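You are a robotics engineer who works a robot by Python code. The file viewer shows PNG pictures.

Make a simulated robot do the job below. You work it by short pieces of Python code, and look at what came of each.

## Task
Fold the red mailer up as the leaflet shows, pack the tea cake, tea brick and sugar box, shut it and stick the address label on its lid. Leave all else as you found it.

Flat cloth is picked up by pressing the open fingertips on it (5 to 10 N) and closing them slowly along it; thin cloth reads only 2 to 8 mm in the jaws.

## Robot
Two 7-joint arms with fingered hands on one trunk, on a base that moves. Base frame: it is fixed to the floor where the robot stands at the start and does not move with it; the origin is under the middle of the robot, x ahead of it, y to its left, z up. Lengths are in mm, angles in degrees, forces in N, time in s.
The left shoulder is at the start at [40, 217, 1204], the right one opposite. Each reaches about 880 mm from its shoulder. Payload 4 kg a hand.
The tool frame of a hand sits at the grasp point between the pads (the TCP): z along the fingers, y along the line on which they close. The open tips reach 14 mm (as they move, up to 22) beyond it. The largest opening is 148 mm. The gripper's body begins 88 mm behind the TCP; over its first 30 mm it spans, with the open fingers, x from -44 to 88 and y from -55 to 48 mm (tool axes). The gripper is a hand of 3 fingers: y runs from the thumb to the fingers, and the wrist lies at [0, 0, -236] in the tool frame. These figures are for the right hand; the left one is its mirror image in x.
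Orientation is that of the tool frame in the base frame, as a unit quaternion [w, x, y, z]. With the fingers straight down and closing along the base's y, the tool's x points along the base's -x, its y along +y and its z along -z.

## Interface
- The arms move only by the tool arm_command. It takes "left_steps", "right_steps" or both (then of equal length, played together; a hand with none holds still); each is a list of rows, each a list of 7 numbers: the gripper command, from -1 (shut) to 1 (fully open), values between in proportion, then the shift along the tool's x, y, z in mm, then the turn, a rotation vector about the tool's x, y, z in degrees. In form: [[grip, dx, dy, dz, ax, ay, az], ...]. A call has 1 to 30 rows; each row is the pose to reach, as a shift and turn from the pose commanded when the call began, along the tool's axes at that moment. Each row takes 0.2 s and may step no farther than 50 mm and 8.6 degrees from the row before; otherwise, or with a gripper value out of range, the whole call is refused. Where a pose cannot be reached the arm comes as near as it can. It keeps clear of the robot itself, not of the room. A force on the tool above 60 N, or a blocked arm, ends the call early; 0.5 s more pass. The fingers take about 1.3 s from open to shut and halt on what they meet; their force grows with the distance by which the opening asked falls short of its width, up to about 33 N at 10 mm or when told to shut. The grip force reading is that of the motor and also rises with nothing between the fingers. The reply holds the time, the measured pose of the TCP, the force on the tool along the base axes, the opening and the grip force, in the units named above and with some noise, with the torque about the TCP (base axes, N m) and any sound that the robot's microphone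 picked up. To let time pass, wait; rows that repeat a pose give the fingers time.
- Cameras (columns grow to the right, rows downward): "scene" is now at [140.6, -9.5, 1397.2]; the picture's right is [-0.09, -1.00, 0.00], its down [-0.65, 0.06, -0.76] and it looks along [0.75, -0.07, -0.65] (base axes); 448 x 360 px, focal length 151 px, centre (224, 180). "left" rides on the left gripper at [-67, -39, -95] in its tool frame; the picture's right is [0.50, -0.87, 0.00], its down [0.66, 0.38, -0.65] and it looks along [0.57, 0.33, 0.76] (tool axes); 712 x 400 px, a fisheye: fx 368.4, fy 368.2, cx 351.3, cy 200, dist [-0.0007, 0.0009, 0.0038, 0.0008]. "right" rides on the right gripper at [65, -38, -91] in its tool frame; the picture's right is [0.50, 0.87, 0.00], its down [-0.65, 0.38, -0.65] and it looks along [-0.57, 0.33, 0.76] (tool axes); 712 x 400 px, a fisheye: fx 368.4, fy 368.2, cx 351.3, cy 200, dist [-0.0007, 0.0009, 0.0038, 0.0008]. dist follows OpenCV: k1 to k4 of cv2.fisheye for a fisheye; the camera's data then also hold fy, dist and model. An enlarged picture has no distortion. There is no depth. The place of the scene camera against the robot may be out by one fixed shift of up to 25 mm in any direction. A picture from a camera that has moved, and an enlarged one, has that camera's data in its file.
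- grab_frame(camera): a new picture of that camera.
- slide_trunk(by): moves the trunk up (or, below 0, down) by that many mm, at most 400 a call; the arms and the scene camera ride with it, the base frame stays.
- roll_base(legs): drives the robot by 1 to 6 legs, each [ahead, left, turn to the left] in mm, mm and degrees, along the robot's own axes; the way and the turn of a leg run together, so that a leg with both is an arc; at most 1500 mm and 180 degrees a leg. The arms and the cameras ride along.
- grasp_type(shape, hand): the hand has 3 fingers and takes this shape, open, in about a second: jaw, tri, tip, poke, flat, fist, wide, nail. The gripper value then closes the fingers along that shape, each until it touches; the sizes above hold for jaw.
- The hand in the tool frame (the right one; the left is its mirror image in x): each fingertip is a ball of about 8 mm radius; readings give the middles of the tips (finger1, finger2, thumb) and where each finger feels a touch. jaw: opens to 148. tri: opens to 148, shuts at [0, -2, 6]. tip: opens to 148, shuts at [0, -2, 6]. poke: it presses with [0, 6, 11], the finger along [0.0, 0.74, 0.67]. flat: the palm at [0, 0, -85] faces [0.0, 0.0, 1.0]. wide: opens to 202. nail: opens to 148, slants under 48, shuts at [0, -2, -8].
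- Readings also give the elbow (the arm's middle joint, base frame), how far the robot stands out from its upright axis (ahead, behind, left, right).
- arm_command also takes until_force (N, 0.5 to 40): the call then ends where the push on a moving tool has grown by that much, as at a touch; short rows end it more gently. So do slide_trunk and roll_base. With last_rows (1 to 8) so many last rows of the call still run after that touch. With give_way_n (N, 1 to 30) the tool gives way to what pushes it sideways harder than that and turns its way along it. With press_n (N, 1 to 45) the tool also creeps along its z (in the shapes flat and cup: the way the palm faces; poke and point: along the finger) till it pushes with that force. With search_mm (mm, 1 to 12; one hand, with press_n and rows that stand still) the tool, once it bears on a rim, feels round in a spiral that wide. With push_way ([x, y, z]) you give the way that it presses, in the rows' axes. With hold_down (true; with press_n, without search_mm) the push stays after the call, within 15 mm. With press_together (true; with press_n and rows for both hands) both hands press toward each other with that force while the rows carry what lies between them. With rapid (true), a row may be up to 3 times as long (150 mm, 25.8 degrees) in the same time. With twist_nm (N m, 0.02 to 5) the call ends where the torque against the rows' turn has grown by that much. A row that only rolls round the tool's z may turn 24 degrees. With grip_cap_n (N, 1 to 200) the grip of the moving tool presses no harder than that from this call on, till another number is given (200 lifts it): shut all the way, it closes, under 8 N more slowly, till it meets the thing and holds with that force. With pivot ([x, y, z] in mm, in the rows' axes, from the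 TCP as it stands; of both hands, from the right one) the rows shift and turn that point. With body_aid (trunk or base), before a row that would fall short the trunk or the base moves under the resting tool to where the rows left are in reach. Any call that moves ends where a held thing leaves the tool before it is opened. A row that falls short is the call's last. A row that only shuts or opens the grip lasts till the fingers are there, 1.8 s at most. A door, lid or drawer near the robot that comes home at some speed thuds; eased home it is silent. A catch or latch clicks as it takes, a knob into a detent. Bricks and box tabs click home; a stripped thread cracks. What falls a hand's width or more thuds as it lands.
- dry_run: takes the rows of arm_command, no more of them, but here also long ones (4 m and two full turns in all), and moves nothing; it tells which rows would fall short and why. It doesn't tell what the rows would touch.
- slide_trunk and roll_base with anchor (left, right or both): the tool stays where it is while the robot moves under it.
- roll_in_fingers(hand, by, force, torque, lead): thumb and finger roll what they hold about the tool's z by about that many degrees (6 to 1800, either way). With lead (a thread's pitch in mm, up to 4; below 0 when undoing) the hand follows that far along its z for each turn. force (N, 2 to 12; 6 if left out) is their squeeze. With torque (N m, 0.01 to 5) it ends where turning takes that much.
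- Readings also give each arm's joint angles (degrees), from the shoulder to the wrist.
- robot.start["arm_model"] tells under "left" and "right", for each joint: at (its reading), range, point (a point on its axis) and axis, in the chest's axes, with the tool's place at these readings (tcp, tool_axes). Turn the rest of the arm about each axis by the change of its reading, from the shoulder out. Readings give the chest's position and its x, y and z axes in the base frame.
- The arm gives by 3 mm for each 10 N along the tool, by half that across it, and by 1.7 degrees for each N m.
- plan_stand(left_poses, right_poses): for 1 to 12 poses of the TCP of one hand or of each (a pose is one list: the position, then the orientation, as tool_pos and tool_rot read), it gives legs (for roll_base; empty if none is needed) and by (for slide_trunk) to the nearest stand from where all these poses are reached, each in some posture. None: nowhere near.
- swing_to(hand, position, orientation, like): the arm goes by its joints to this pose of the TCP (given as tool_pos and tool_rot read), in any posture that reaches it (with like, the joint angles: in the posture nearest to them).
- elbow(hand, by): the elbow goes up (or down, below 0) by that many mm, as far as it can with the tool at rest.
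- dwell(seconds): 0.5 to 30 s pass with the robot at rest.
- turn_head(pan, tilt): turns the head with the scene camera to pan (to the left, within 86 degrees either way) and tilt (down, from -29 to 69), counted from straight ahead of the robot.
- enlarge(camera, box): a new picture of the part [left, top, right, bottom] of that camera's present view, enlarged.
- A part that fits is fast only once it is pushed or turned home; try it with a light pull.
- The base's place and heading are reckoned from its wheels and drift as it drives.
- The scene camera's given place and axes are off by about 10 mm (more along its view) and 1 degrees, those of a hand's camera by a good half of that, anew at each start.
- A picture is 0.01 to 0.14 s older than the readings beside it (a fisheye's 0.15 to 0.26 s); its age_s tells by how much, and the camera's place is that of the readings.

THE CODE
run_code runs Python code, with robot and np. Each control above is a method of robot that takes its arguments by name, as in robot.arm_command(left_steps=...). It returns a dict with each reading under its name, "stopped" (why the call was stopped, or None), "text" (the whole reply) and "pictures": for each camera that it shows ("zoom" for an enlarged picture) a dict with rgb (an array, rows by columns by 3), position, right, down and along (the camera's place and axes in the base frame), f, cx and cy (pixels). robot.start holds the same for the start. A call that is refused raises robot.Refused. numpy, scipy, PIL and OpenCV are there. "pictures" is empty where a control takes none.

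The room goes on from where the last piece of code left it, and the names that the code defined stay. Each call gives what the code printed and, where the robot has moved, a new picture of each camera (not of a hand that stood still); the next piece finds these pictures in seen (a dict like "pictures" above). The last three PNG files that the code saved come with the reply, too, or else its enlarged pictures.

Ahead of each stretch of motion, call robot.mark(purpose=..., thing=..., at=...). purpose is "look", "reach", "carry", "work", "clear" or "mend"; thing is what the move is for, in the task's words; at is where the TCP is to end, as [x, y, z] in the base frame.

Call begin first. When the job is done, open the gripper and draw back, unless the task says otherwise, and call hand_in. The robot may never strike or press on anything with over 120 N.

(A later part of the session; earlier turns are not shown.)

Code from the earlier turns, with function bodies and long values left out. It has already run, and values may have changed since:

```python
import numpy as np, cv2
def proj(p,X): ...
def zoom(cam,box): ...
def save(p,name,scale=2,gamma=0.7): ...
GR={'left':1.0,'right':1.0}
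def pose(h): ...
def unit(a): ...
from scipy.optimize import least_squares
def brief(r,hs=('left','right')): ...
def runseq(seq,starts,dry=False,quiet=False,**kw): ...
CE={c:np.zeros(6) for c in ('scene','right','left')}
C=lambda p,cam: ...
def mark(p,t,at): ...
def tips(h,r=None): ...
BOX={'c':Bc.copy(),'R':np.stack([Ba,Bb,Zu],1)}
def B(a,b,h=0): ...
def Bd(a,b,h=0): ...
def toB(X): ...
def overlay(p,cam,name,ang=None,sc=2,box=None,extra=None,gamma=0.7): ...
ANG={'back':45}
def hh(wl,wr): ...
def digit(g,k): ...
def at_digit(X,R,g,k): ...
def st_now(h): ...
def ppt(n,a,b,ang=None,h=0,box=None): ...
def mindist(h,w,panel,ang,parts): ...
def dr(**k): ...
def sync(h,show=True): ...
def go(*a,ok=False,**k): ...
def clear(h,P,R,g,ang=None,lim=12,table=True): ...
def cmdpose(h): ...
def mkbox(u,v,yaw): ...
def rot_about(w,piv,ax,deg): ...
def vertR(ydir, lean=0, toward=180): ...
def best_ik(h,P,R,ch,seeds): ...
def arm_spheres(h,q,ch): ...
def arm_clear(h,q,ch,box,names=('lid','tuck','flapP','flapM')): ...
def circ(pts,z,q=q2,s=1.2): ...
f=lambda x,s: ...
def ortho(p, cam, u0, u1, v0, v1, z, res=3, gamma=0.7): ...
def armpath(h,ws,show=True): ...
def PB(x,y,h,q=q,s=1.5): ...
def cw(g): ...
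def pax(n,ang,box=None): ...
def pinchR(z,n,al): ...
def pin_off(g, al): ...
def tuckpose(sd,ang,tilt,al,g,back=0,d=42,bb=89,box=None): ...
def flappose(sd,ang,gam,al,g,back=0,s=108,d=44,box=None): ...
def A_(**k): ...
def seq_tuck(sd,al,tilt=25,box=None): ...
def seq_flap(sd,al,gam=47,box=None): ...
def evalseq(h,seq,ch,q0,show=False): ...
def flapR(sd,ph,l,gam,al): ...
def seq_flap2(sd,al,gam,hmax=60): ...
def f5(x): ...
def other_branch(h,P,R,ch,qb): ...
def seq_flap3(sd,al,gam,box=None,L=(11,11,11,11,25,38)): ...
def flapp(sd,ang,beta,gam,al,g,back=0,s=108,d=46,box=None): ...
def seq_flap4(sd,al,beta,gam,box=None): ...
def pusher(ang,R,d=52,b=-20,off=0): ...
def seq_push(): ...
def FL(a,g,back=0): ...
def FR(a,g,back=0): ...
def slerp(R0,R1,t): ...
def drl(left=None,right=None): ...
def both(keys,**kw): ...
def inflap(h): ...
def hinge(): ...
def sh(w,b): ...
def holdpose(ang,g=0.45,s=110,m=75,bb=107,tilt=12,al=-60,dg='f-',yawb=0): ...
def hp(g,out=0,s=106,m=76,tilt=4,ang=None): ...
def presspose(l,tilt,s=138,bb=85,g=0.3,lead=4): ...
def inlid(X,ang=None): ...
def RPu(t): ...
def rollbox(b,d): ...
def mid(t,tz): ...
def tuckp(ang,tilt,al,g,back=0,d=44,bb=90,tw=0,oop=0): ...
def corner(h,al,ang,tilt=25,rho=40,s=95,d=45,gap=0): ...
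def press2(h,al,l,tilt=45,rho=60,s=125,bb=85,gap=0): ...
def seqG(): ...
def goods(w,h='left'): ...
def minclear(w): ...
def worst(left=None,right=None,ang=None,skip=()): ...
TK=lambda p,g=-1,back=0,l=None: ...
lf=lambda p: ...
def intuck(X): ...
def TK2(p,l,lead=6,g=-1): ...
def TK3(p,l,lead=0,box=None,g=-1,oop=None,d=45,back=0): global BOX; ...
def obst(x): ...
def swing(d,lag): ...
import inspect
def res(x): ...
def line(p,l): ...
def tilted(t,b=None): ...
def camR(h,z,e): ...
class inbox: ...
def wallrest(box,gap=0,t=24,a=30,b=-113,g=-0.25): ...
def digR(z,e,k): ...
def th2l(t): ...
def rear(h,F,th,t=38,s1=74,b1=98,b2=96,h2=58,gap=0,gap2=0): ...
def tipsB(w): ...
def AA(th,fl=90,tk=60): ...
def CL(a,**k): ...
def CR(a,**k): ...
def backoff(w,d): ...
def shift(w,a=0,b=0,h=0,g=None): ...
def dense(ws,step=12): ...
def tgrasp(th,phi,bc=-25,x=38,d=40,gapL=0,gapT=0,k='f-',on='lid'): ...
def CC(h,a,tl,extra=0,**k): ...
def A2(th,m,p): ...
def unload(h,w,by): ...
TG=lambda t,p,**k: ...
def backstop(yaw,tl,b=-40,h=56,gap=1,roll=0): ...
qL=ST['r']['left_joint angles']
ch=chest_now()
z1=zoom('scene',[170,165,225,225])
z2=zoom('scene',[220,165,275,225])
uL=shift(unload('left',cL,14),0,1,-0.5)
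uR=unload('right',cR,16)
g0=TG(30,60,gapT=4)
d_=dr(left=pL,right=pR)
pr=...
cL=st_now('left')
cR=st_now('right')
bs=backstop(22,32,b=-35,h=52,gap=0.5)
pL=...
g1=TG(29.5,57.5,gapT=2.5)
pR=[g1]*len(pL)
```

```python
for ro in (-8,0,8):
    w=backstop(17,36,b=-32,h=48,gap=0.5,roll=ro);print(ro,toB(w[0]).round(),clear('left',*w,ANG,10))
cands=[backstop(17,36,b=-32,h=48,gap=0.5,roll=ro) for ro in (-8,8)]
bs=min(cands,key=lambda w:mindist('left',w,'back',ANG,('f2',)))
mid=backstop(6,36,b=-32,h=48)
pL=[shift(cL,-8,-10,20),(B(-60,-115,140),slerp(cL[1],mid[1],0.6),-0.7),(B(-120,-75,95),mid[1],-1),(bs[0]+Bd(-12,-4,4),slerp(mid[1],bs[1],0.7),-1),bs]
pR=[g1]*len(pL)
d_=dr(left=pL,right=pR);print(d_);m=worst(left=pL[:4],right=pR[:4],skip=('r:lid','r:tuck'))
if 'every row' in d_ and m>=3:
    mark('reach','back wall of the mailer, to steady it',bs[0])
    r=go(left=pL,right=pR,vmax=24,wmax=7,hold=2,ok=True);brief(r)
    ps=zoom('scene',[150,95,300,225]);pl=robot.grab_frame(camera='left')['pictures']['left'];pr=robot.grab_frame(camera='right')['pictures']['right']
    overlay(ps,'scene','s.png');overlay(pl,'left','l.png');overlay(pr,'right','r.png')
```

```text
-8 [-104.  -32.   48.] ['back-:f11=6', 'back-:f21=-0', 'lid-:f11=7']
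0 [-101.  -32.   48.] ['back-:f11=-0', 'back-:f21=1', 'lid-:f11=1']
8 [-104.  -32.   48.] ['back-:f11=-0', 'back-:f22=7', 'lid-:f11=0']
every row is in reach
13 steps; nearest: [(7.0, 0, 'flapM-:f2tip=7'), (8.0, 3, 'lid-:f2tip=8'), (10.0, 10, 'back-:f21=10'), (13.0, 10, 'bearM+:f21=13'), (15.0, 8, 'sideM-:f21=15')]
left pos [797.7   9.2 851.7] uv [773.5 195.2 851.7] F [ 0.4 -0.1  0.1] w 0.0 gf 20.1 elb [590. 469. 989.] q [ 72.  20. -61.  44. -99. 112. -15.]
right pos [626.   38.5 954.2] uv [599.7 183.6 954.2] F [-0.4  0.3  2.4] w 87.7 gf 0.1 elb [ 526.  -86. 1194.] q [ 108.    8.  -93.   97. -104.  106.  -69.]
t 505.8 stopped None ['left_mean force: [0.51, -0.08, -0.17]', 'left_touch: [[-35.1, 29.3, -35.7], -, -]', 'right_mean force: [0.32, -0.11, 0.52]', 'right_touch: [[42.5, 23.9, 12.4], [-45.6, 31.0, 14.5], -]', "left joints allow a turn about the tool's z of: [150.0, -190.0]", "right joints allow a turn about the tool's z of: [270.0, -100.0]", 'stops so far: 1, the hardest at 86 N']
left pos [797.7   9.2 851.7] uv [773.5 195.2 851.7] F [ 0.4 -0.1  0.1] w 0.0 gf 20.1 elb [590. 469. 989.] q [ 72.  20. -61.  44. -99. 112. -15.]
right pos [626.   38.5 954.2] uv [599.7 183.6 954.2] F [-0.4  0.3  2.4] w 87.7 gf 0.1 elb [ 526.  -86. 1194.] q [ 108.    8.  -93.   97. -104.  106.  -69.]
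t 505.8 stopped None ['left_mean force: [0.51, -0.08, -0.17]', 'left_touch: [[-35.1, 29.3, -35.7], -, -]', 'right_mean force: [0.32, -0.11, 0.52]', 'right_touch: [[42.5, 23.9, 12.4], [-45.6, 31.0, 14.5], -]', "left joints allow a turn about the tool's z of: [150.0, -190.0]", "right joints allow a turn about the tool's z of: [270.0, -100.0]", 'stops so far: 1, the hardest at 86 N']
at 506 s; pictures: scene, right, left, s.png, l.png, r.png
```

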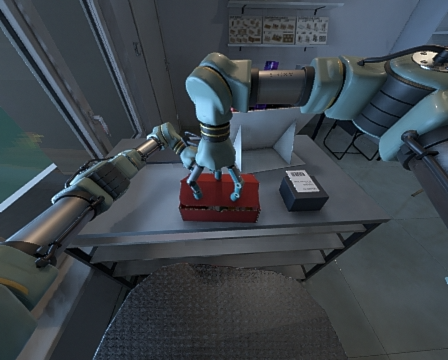

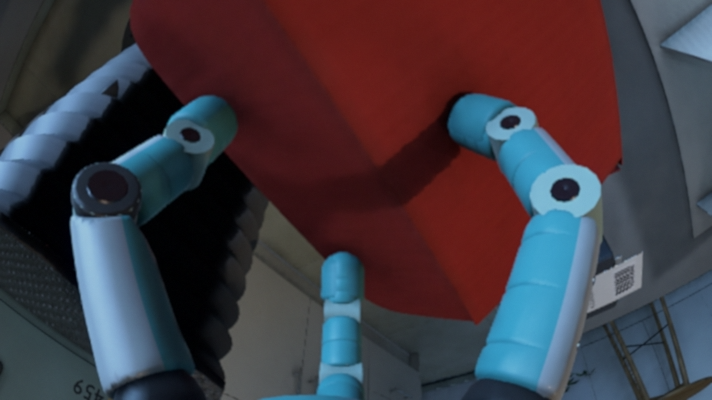

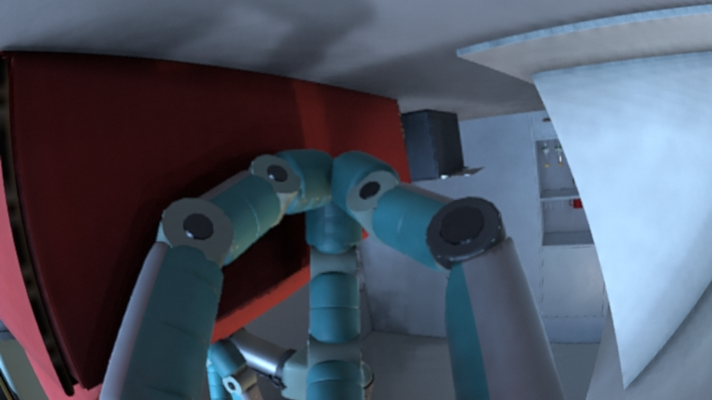

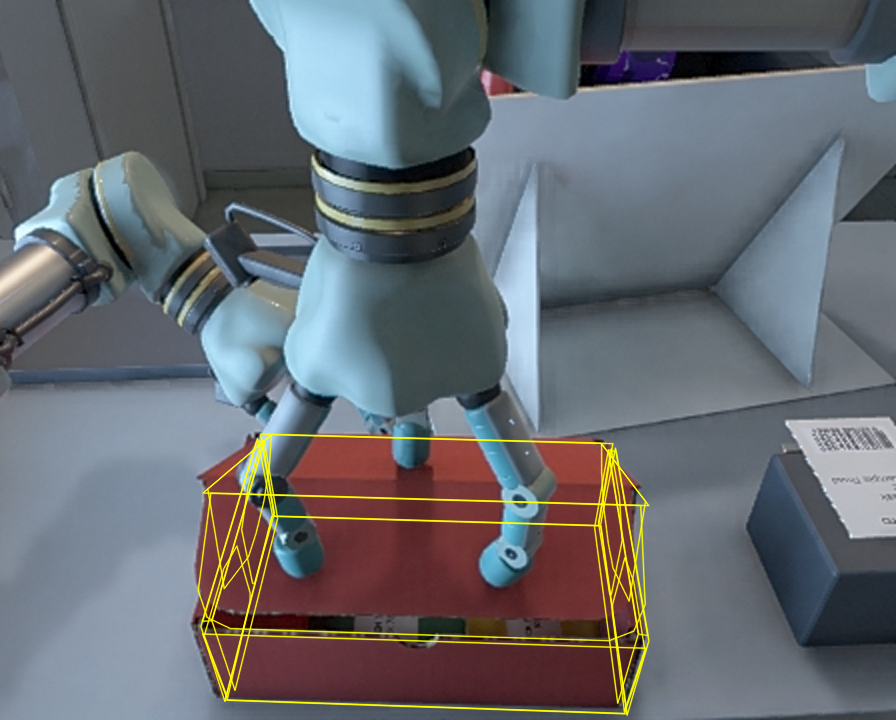

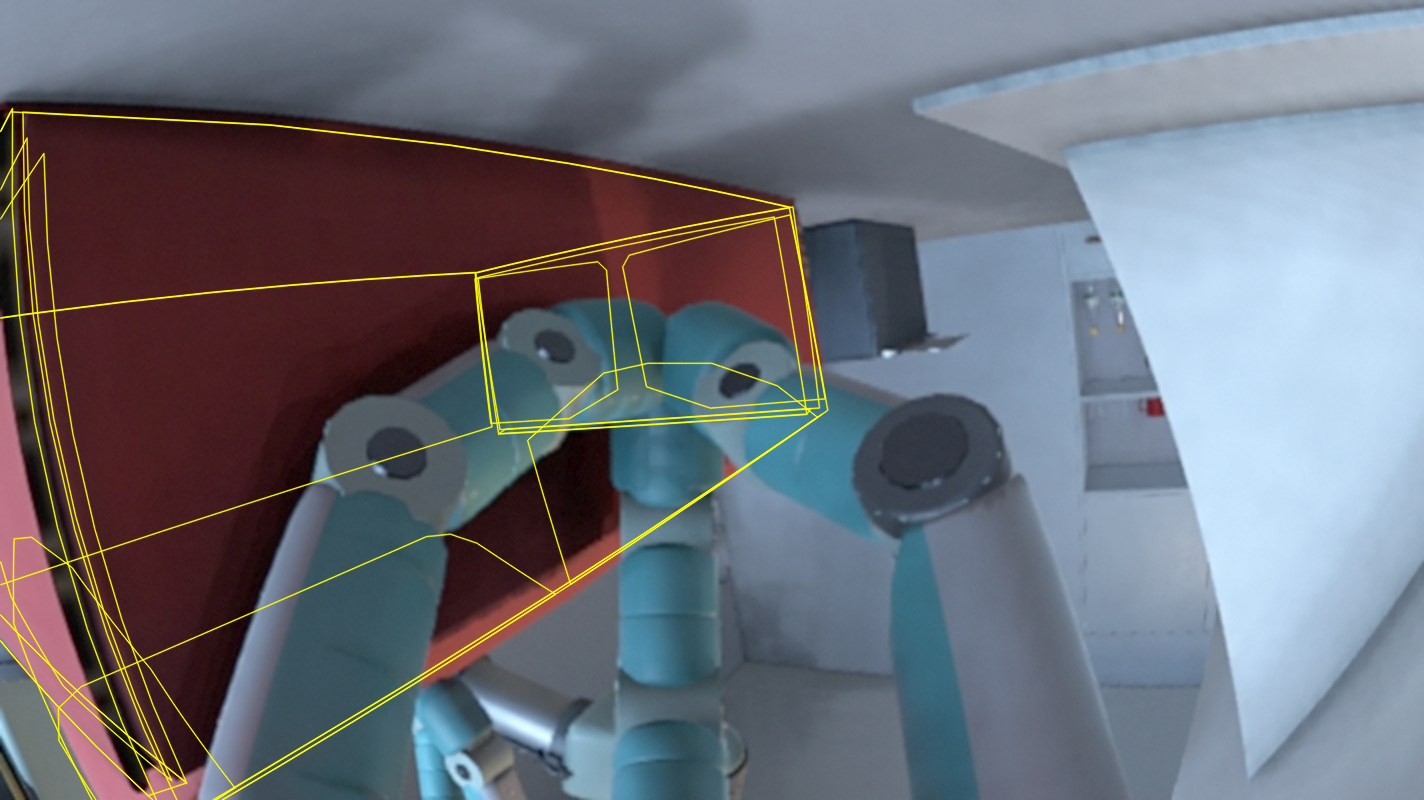

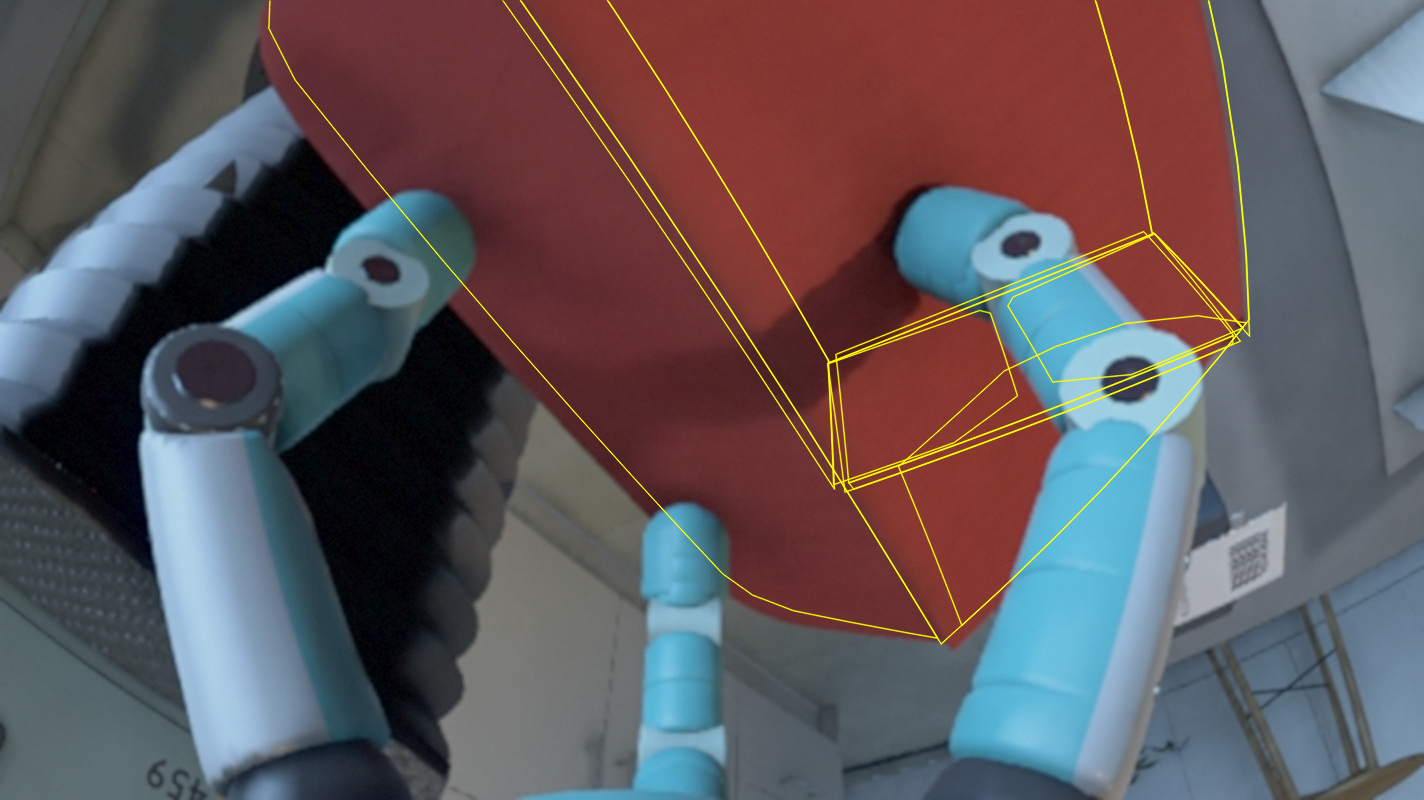

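```python
bs2=shift(bs,0,18,0)
pR=[TG(29.5,58),TG(29.5,72),TG(30,86),TG(30,100),TG(30,113)]
pL=[bs2,bs2,shift(bs2,0.5),shift(bs2,1),shift(bs2,1.5)]
d_=dr(left=pL,right=pR);print(d_,clear('left',*bs2,ANG,12))
if 'every row' in d_:
    mark('work','tuck flap of the mailer',pR[-1][0])
    r=go(left=pL,right=pR,vmax=9,wmax=3,hold=2,ok=True);brief(r)
    ANG.update(tuck=105,lid=th2l(29.5))
    ps=zoom('scene',[150,125,300,245]);pr=robot.grab_frame(camera='right')['pictures']['right']
    overlay(ps,'scene','s.png');overlay(pr,'right','r.png')
    print([toB(t).round(1) for t in tips('right')],[intuck(t) for t in tips('right')])
```

```text
every row is in reach ['back-:f11=6', 'back-:f21=-0', 'lid-:f11=7', 'lid-:f20=11']
left pos [789.7  -7.1 853.4] uv [769.5 177.4 853.4] F [ 5.2 -0.6  0.5] w 0.0 gf 19.8 elb [594. 461. 988.] q [ 72.  19. -60.  44. -99. 110. -13.]
right pos [638.8  33.7 935.5] uv [613.3 181.9 935.5] F [-3.5 -0.6  1.6] w 52.0 gf 2.5 elb [ 518.  -78. 1214.] q [ 112.    7.  -99.  119. -132.  100.  -40.]
t 509.6 stopped None ['left_mean force: [5.53, -1.34, 0.68]', 'left_touch: [[-21.1, 19.4, -6.2], -, -]', 'right_mean force: [-4.89, 0.69, 2.58]', 'right_touch: [-, -, [5.1, -35.3, 12.8]]', "left joints allow a turn about the tool's z of: [160.0, -190.0]", "right joints allow a turn about the tool's z of: [240.0, -150.0]", 'stops so far: 1, the hardest at 86 N']
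left pos [789.7  -7.1 853.4] uv [769.5 177.4 853.4] F [ 5.2 -0.6  0.5] w 0.0 gf 19.8 elb [594. 461. 988.] q [ 72.  19. -60.  44. -99. 110. -13.]
right pos [638.8  33.7 935.5] uv [613.3 181.9 935.5] F [-3.5 -0.6  1.6] w 52.0 gf 2.5 elb [ 518.  -78. 1214.] q [ 112.    7.  -99.  119. -132.  100.  -40.]
t 509.6 stopped None ['left_mean force: [5.53, -1.34, 0.68]', 'left_touch: [[-21.1, 19.4, -6.2], -, -]', 'right_mean force: [-4.89, 0.69, 2.58]', 'right_touch: [-, -, [5.1, -35.3, 12.8]]', "left joints allow a turn about the tool's z of: [160.0, -190.0]", "right joints allow a turn about the tool's z of: [240.0, -150.0]", 'stops so far: 1, the hardest at 86 N']
[array([ 23.8,  -4.2, 140.6]), array([ 63.7,  23.7, 119.2]), array([ 65.4, -31.9, 119.2])] [array([ 4.2, -4.2, 30.4]), array([35.2, 23.9, -3. ]), array([ 35.6, -32.1,  -4.6])]
at 510 s; pictures: scene, right, left, s.png, r.png
```

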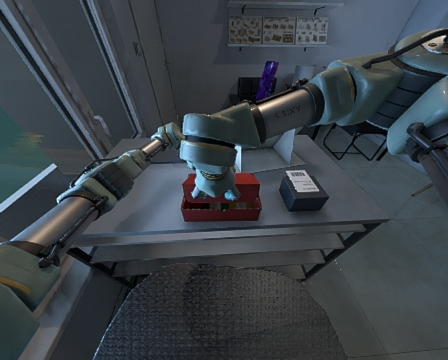

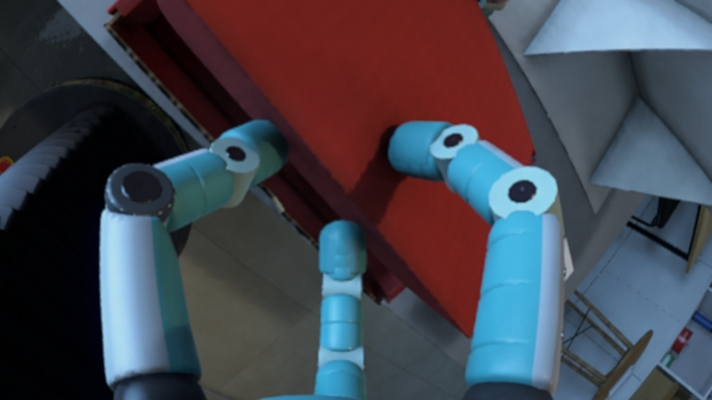

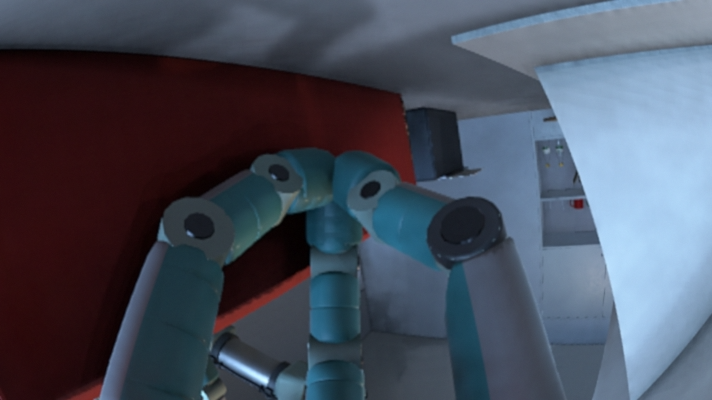

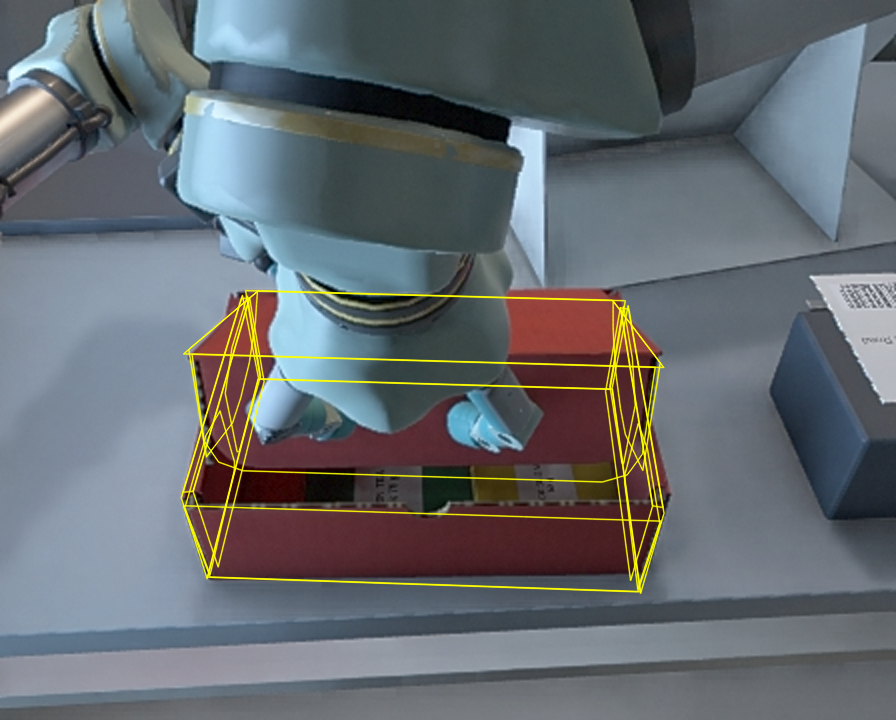

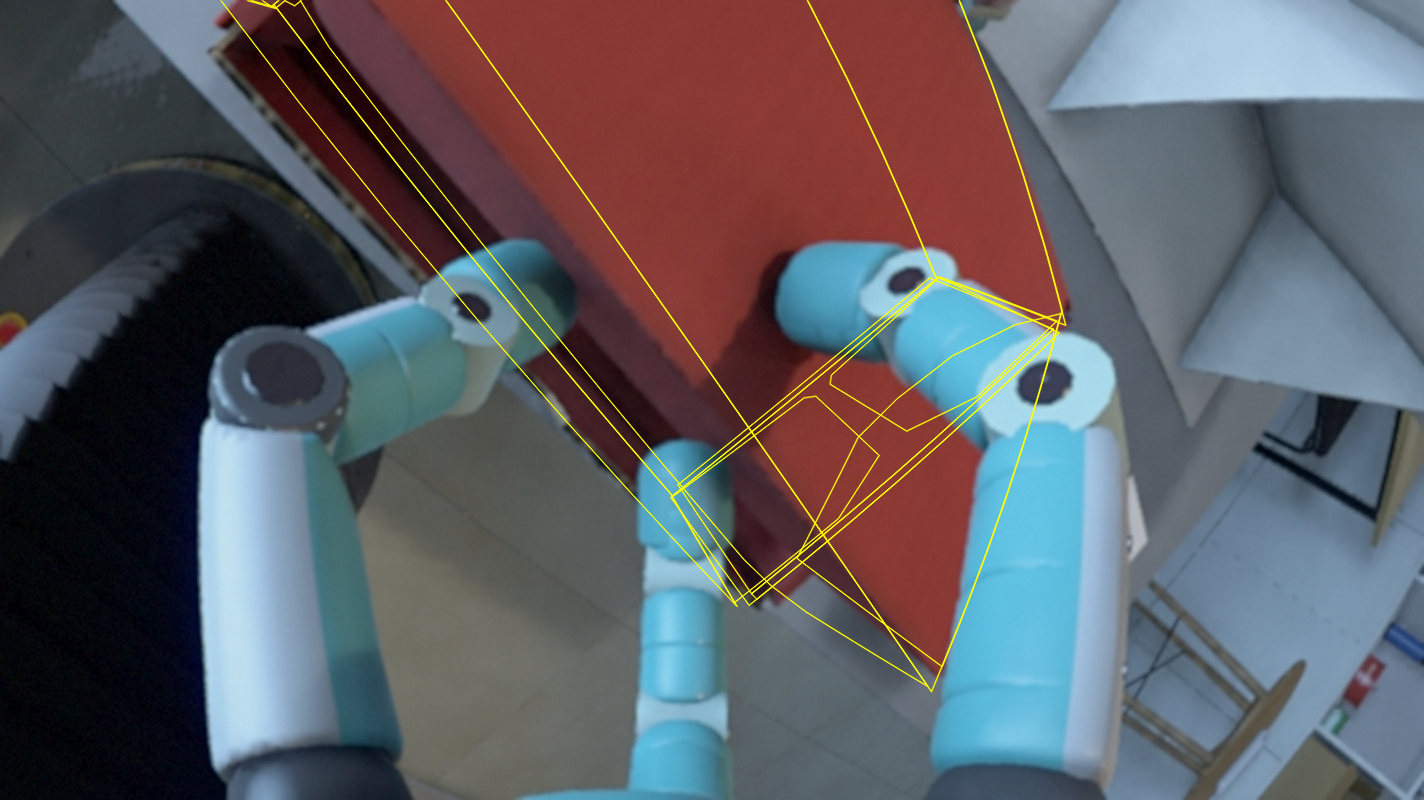

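```python
BOX.update(mkbox(668,171.5,-3.1))
obs=[(pr,'right',2,[('front',152.3,-121,213,52),('front',152.3,121,760,606),('back',-155,121,1068,305)])]
q_=C(pr,'right')
def linres(n,p0,p1,px,ang,box):
    A0,A1=ppt(n,*p0,ang,0,box),ppt(n,*p1,ang,0,box);P=np.array([(proj(q_,A0+(A1-A0)*t)+.5)*2-.5 for t in np.linspace(0,1,200)]);out=[]
    for x in px:
        i=min(198,np.argmin(np.linalg.norm(P-x,axis=1)));t=unit(P[i+1]-P[i]);out.append(t[0]*(x[1]-P[i][1])-t[1]*(x[0]-P[i][0]))
    return out
def fr(x):
    box=mkbox(*x[:3]);ang=A_(lid=th2l(x[3]),tuck=x[4]);res=[]
    for n,a_,b_,u,v in obs[0][3]:res+=list((proj(q_,ppt(n,a_,b_,ang,0,box))+.5)*2-.5-[u,v])
    res+=linres('lid',(-310,-113),(-310,113),[(385,0),(540,200),(700,388),(880,610)],ang,box)
    res+=linres('tuck',(-378,-91),(-378,91),[(345,60),(480,222),(740,515)],ang,box)
    res+=linres('lid',(-155,-113),(-155,113),[(965,10),(1025,170)],ang,box)
    return np.array(res)
s=least_squares(fr,[668,171.5,-3.1,29,105],loss='soft_l1',f_scale=4);print(s.x.round(1),s.fun.round())
BOX.update(mkbox(*s.x[:3]));ANG.update(lid=th2l(s.x[3]),tuck=s.x[4])
overlay(pr,'right','r.png');overlay(ps,'scene','s.png')
print([intuck(t) for t in tips('right')],[inlid(t) for t in tips('right')],toB(ppt('tuck',-378,0)))
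```

```text
[664.5 167.8  -2.5  28.8 110.2] [ -0. -10.   1.   3.   6.  13.  -5.   4.  -0.   2.  -3.   1.   3.  -5.   0.]
[array([  5.4, -10.7,  31.8]), array([33. , 15.2, -6.1]), array([ 32.8, -40.8,  -4.9])] [array([123.3, -10.7,  -5.9]), array([149.3,  15.2,  33.1]), array([148.2, -40.8,  32.5])] [63.1  0.  83.9]
at 510 s; pictures: r.png, s.png
```

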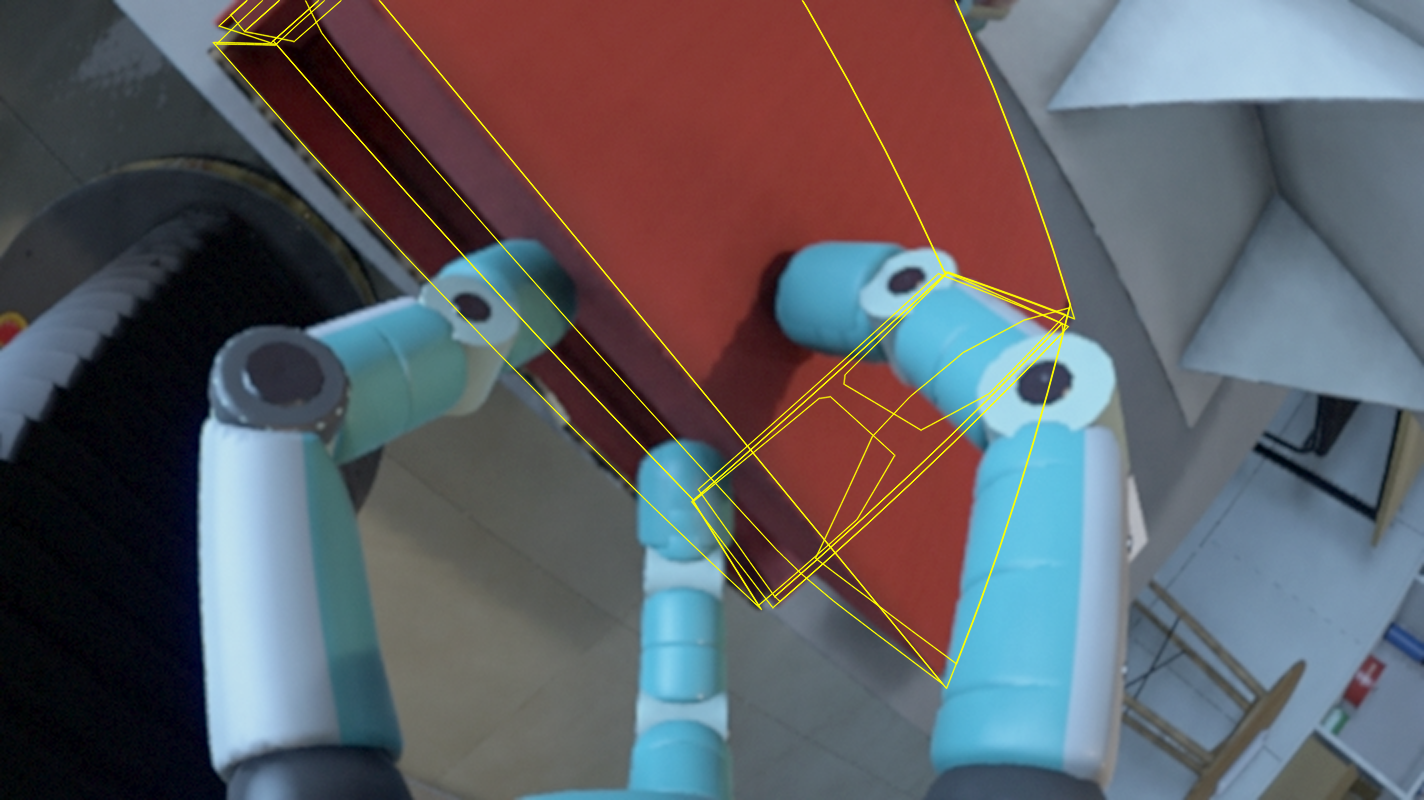

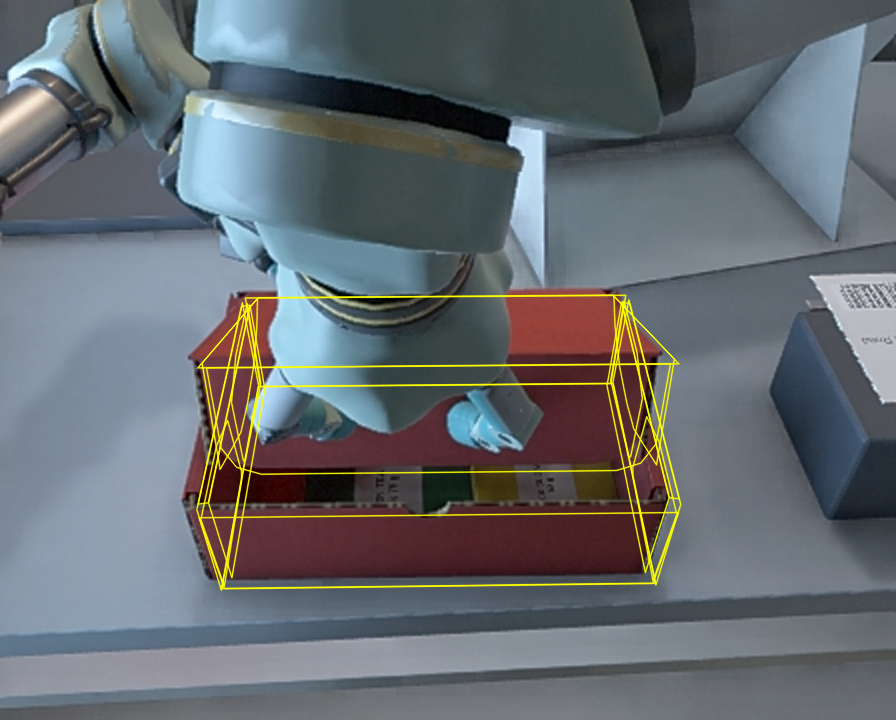

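```python
BOX.update(mkbox(665.5,169.5,-2.7))
cR=st_now('right');H0,Hax=hinge()
w1=rot_about(cR,H0,Hax,6);w2=rot_about(cR,H0,Hax,12);print(tipsB(cR),tipsB(w2))
def lidpress(th,lean,g,s=120,b=-10,gap=0):
    X=ppt('lid',-155-s,b,AA(th),-9.3-gap);l=np.radians(lean);return at_digit(X,digR(Bd(-np.sin(l),0,-np.cos(l)),Bd(-1,0,0),'f+'),g,'f+')
x=inlid(w2[0]+w2[1]@digit(w2[2],'f+'),AA(16));print(x,np.degrees(np.arcsin(-(BOX['R'].T@w2[1][:,2])[0])))
w3=lidpress(16.5,29,-0.02,s=x[0]+1,b=x[1]);w4=lidpress(15,20,0.15,s=x[0]+2,b=x[1])
for w,a in ((w2,AA(16,89,108)),(w3,AA(16.5,89,97)),(w4,AA(15,89,96))):print(tipsB(w),clear('right',*w,a,10))
pR=[w1,w2,w3,w4];d_=dr(right=pR);print(d_)
if 'every row' in d_ and tipsB(w2)['th'][2]<100:
    mark('work','lid of the mailer',w4[0])
    r=go(right=pR,vmax=8,wmax=3,hold=2,ok=True);brief(r)
    ANG.update(tuck=96,lid=th2l(15.5))
    ps=zoom('scene',[150,125,300,245]);pr=robot.grab_frame(camera='right')['pictures']['right']
    overlay(ps,'scene','s.png');overlay(pr,'right','r.png')
```

```text
{'th': [63.0, -45.0, 115.0], 'f+': [14.0, -9.0, 143.0], 'f-': [67.0, 22.0, 115.0]} {'th': [68.0, -45.0, 84.0], 'f+': [25.0, -9.0, 121.0], 'f-': [72.0, 22.0, 83.0]}
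[116.3  -9.2 -13.6] 40.08744230704682
{'th': [68.0, -45.0, 84.0], 'f+': [25.0, -9.0, 121.0], 'f-': [72.0, 22.0, 83.0]} ['front+:f22=5', 'front+:th2=8', 'lid-:f1tip=3', 'tuck-:f2tip=-4', 'tuck-:thtip=-7']
{'th': [85.0, -47.0, 86.0], 'f+': [27.0, -9.0, 118.0], 'f-': [85.0, 29.0, 86.0]} ['front-:f2tip=3', 'front-:thtip=3', 'lid-:f1tip=-2', 'tuck-:f2tip=3', 'tuck-:thtip=3']
{'th': [100.0, -53.0, 90.0], 'f+': [29.0, -9.0, 116.0], 'f-': [100.0, 35.0, 90.0]} ['lid-:f1tip=-2']
every row is in reach
right pos [638.3  33.2 935.4] uv [612.9 181.3 935.4] F [-3.   0.3  1.3] w 63.7 gf 0.0 elb [ 520.  -82. 1212.] q [ 112.    7.  -99.  120. -132.  100.  -40.]
t 510.4 stopped stopped in row 1 (right hand): the held thing left the tool; the commanded pose is now the measured one ['left_touch: [[-20.9, 20.0, -5.9], -, -]', 'right_touch: [-, -, [5.4, -43.2, 13.9]]', "right joints allow a turn about the tool's z of: [240.0, -150.0]", 'stops so far: 1, the hardest at 86 N', 'stopped in row 1 (right hand): the held thing left the tool; the commanded pose is now the measured one']
left pos [789.7  -7.4 853.6] uv [769.6 177.2 853.6] F [ 1.8 -0.3 -0.5] w 0.0 gf 19.9 elb [593. 458. 989.] q [ 72.  19. -61.  44. -99. 110. -13.]
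right pos [638.3  33.2 935.4] uv [612.9 181.3 935.4] F [-3.   0.3  1.3] w 63.7 gf 0.0 elb [ 520.  -82. 1212.] q [ 112.    7.  -99.  120. -132.  100.  -40.]
t 510.4 stopped stopped in row 1 (right hand): the held thing left the tool; the commanded pose is now the measured one ['left_touch: [[-20.9, 20.0, -5.9], -, -]', 'right_touch: [-, -, [5.4, -43.2, 13.9]]', "right joints allow a turn about the tool's z of: [240.0, -150.0]", 'stops so far: 1, the hardest at 86 N', 'stopped in row 1 (right hand): the held thing left the tool; the commanded pose is now the measured one']
at 510 s; pictures: scene, right, s.png, r.png
```

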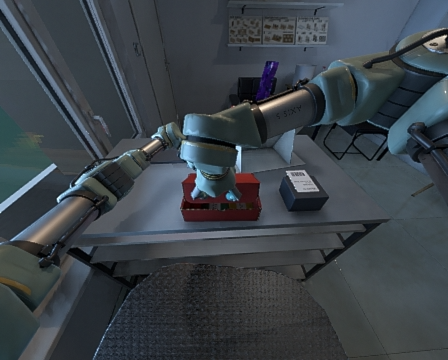

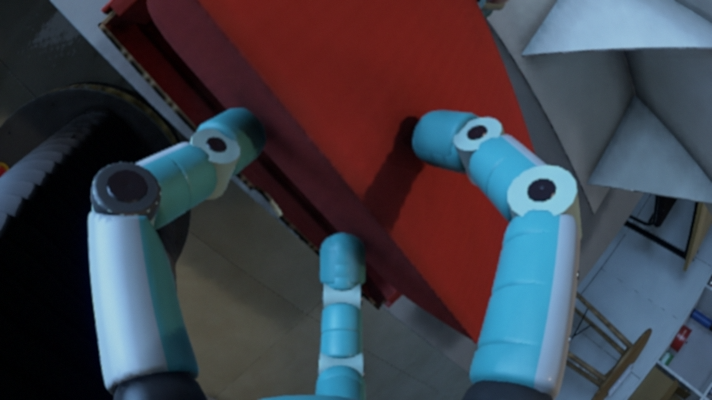

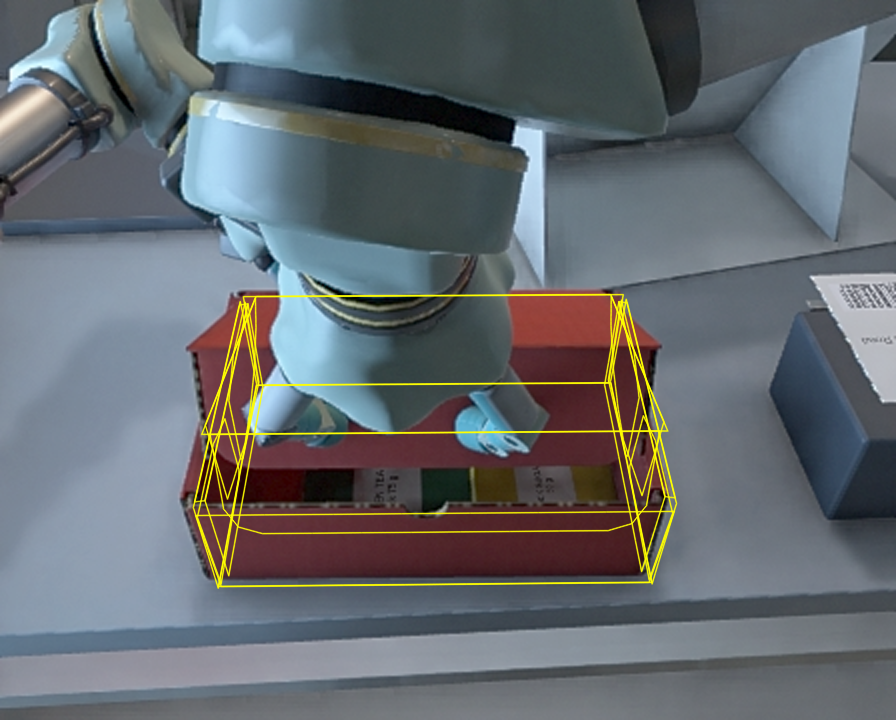

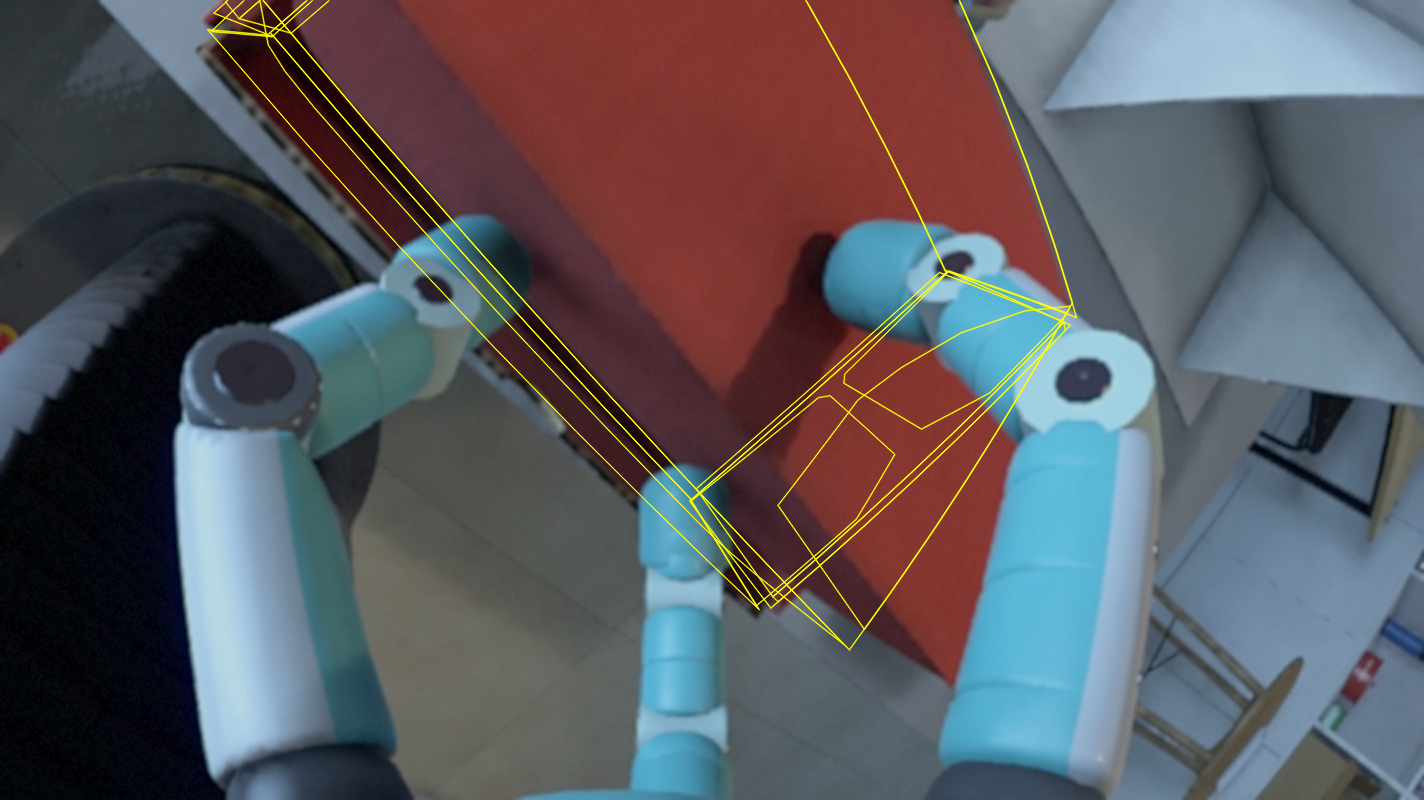

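```python
q_=C(pr,'right')
def fr(x):
    box=mkbox(*x[:3]);ang=A_(lid=th2l(x[3]),tuck=x[4]);res=[]
    for n,a_,b_,u,v in [('front',152.3,-121,202,50),('front',152.3,121,758,613),('back',-155,121,1066,305)]:res+=list((proj(q_,ppt(n,a_,b_,ang,0,box))+.5)*2-.5-[u,v])
    res+=linres('lid',(-310,-113),(-310,113),[(398,0),(540,185),(722,400),(900,625)],ang,box)
    res+=linres('tuck',(-378,-91),(-378,91),[(320,65),(445,215),(735,540)],ang,box)
    res+=linres('lid',(-155,-113),(-155,113),[(960,10),(1020,170)],ang,box)
    return np.array(res)
s=least_squares(fr,[665,169,-2.7,29,102],loss='soft_l1',f_scale=4);print(s.x.round(1),s.fun.round())
BOX.update(mkbox(*s.x[:3]));ANG.update(lid=th2l(s.x[3]),tuck=s.x[4])
overlay(pr,'right','r.png');save(pr,'r2.png',2,0.5)
print([intuck(t) for t in tips('right')],[inlid(t) for t in tips('right')],toB(ppt('tuck',-378,0)),[toB(t).round(1) for t in tips('right')])
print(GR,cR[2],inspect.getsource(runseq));sync('right');print(toB(cmdpose('right')[0]),toB(pose('right')[0]),toB(cR[0]))
```

```text
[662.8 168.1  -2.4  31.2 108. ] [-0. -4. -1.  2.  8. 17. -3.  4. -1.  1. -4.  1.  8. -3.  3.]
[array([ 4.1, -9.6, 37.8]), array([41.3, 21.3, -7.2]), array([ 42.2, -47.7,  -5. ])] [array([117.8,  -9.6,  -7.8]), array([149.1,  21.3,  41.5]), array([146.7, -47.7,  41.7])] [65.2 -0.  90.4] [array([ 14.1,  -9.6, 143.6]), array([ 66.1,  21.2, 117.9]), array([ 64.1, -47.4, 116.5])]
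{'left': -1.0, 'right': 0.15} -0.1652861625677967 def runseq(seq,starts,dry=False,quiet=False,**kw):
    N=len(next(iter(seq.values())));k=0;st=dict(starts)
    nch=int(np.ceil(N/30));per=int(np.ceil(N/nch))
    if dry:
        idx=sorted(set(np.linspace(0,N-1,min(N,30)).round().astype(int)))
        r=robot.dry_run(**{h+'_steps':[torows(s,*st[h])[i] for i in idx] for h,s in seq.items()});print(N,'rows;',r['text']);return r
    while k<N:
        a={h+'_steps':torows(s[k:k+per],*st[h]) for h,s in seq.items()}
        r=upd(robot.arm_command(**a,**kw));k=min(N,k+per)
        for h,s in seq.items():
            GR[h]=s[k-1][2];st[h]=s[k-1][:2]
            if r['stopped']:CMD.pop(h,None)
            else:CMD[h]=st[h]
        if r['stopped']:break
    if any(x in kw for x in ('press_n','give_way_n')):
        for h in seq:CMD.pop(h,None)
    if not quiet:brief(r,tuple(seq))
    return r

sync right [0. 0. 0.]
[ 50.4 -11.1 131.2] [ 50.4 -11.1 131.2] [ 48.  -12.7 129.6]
at 510 s; pictures: scene, r.png, r2.png
```

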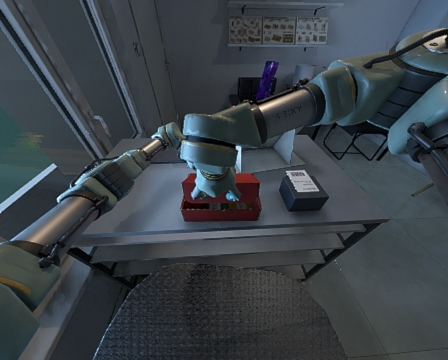

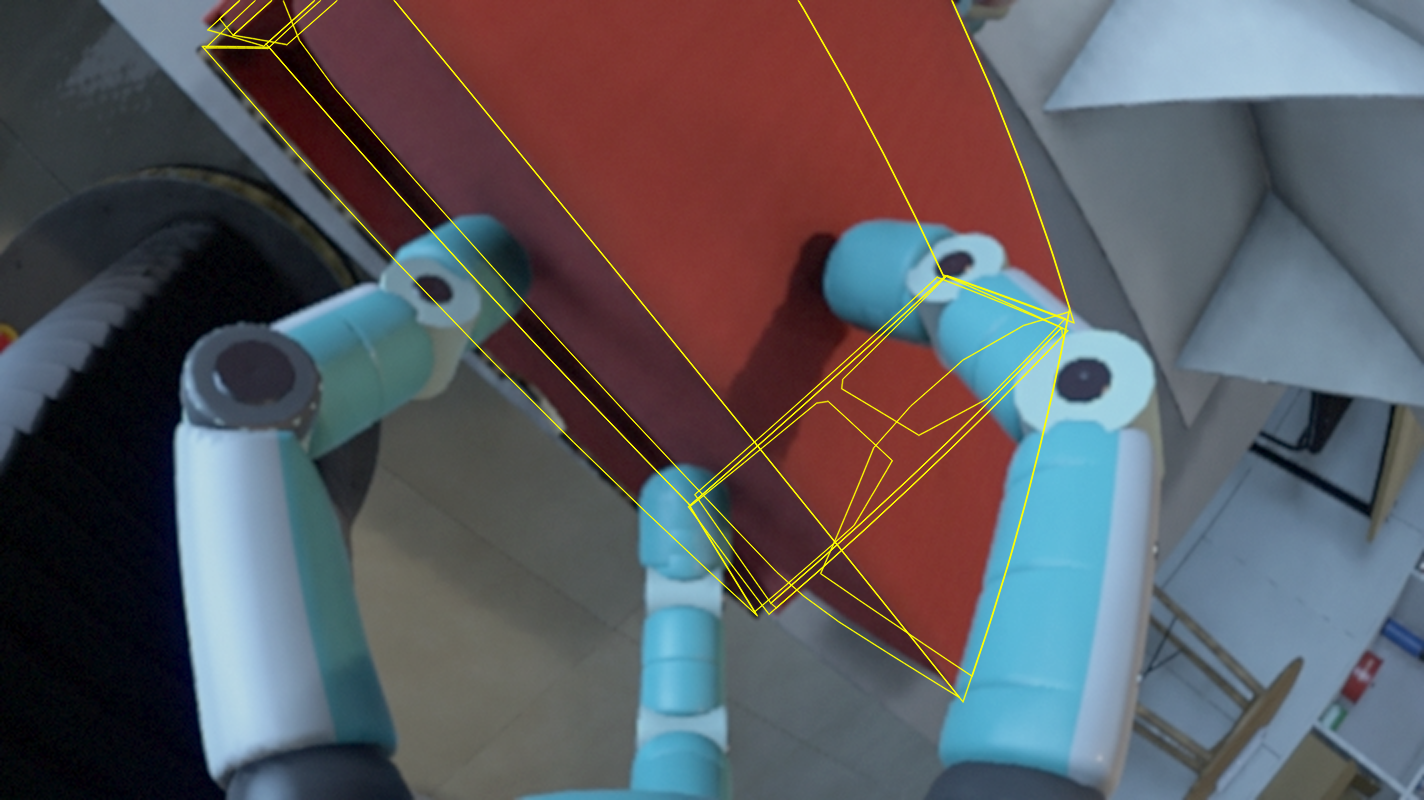

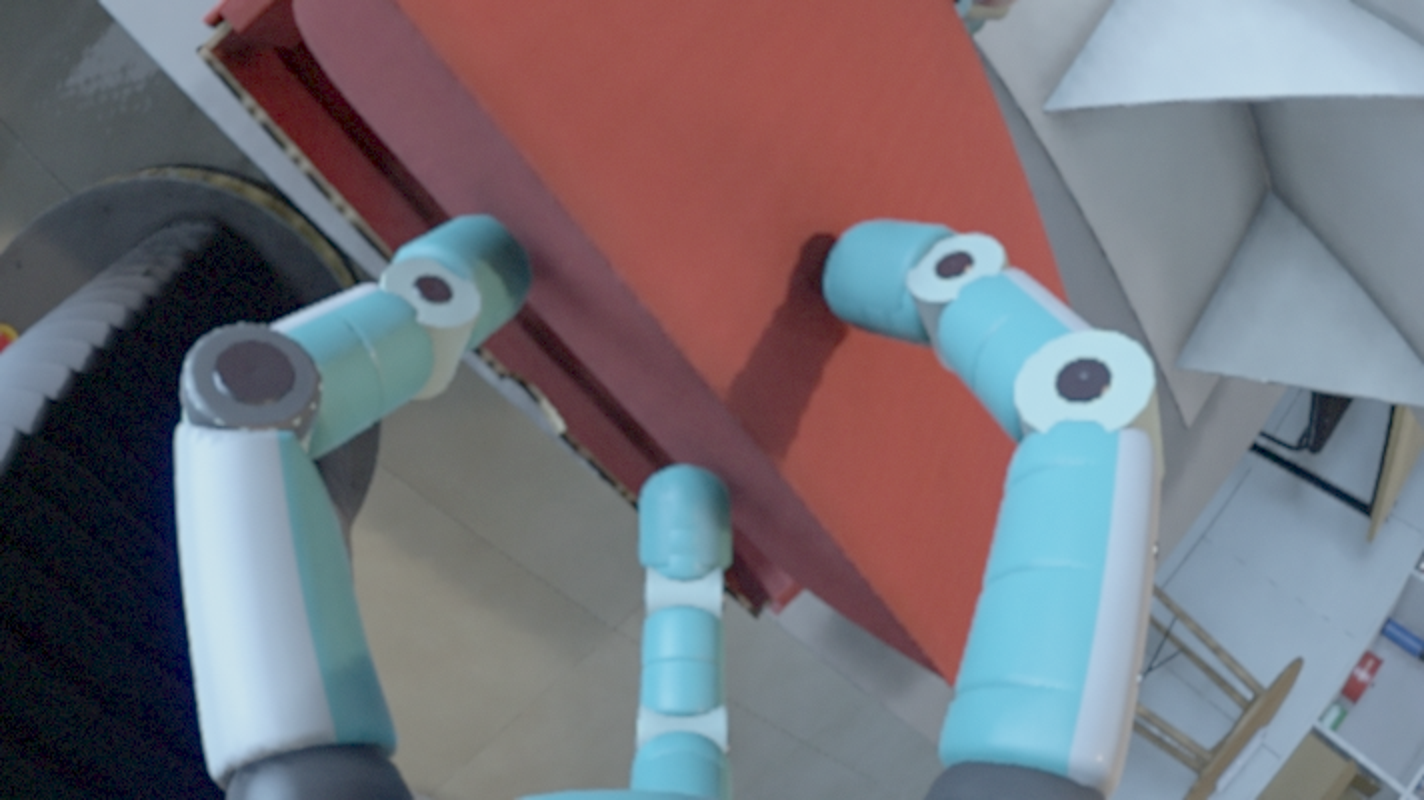

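```python
GR['right']=cR[2];BOX.update(mkbox(664.5,169,-2.5));H0,Hax=hinge()
w1=rot_about(cR,H0,Hax,5.5);w2=rot_about(cR,H0,Hax,11);print(tipsB(w2))
mark('work','lid of the mailer',w2[0])
r=go(right=[w1,w2],vmax=7,wmax=3,hold=1,ok=True)
if r['stopped']:GR['right']=cR[2]
ANG.update(tuck=106,lid=th2l(19.5))
ps=zoom('scene',[150,125,300,245]);pr=robot.grab_frame(camera='right')['pictures']['right']
save(ps,'s.png');overlay(pr,'right','r.png',gamma=0.55);print([toB(t).round(1) for t in tips('right')])
```

```text
{'th': [67.0, -46.0, 87.0], 'f+': [24.0, -10.0, 123.0], 'f-': [70.0, 21.0, 86.0]}
right pos [633.5  37.4 909. ] uv [607.3 184.3 909. ] F [-3.   1.2  2.3] w 59.8 gf 0.0 elb [ 524.  -47. 1210.] q [ 112.    2. -107.  128. -148.  104.  -25.]
t 512.2 stopped None ['left_touch: [[-21.6, 19.9, -6.8], -, -]', 'right_touch: [[29.7, 17.3, 10.7], -, [4.4, -41.3, 15.4]]', "right joints allow a turn about the tool's z of: [210.0, -160.0]", 'stops so far: 1, the hardest at 86 N']
[array([ 22.2, -10.7, 126. ]), array([70.9, 19.5, 88.7]), array([ 66.3, -45.4,  87.4])]
at 512 s; pictures: scene, right, s.png, r.png
```

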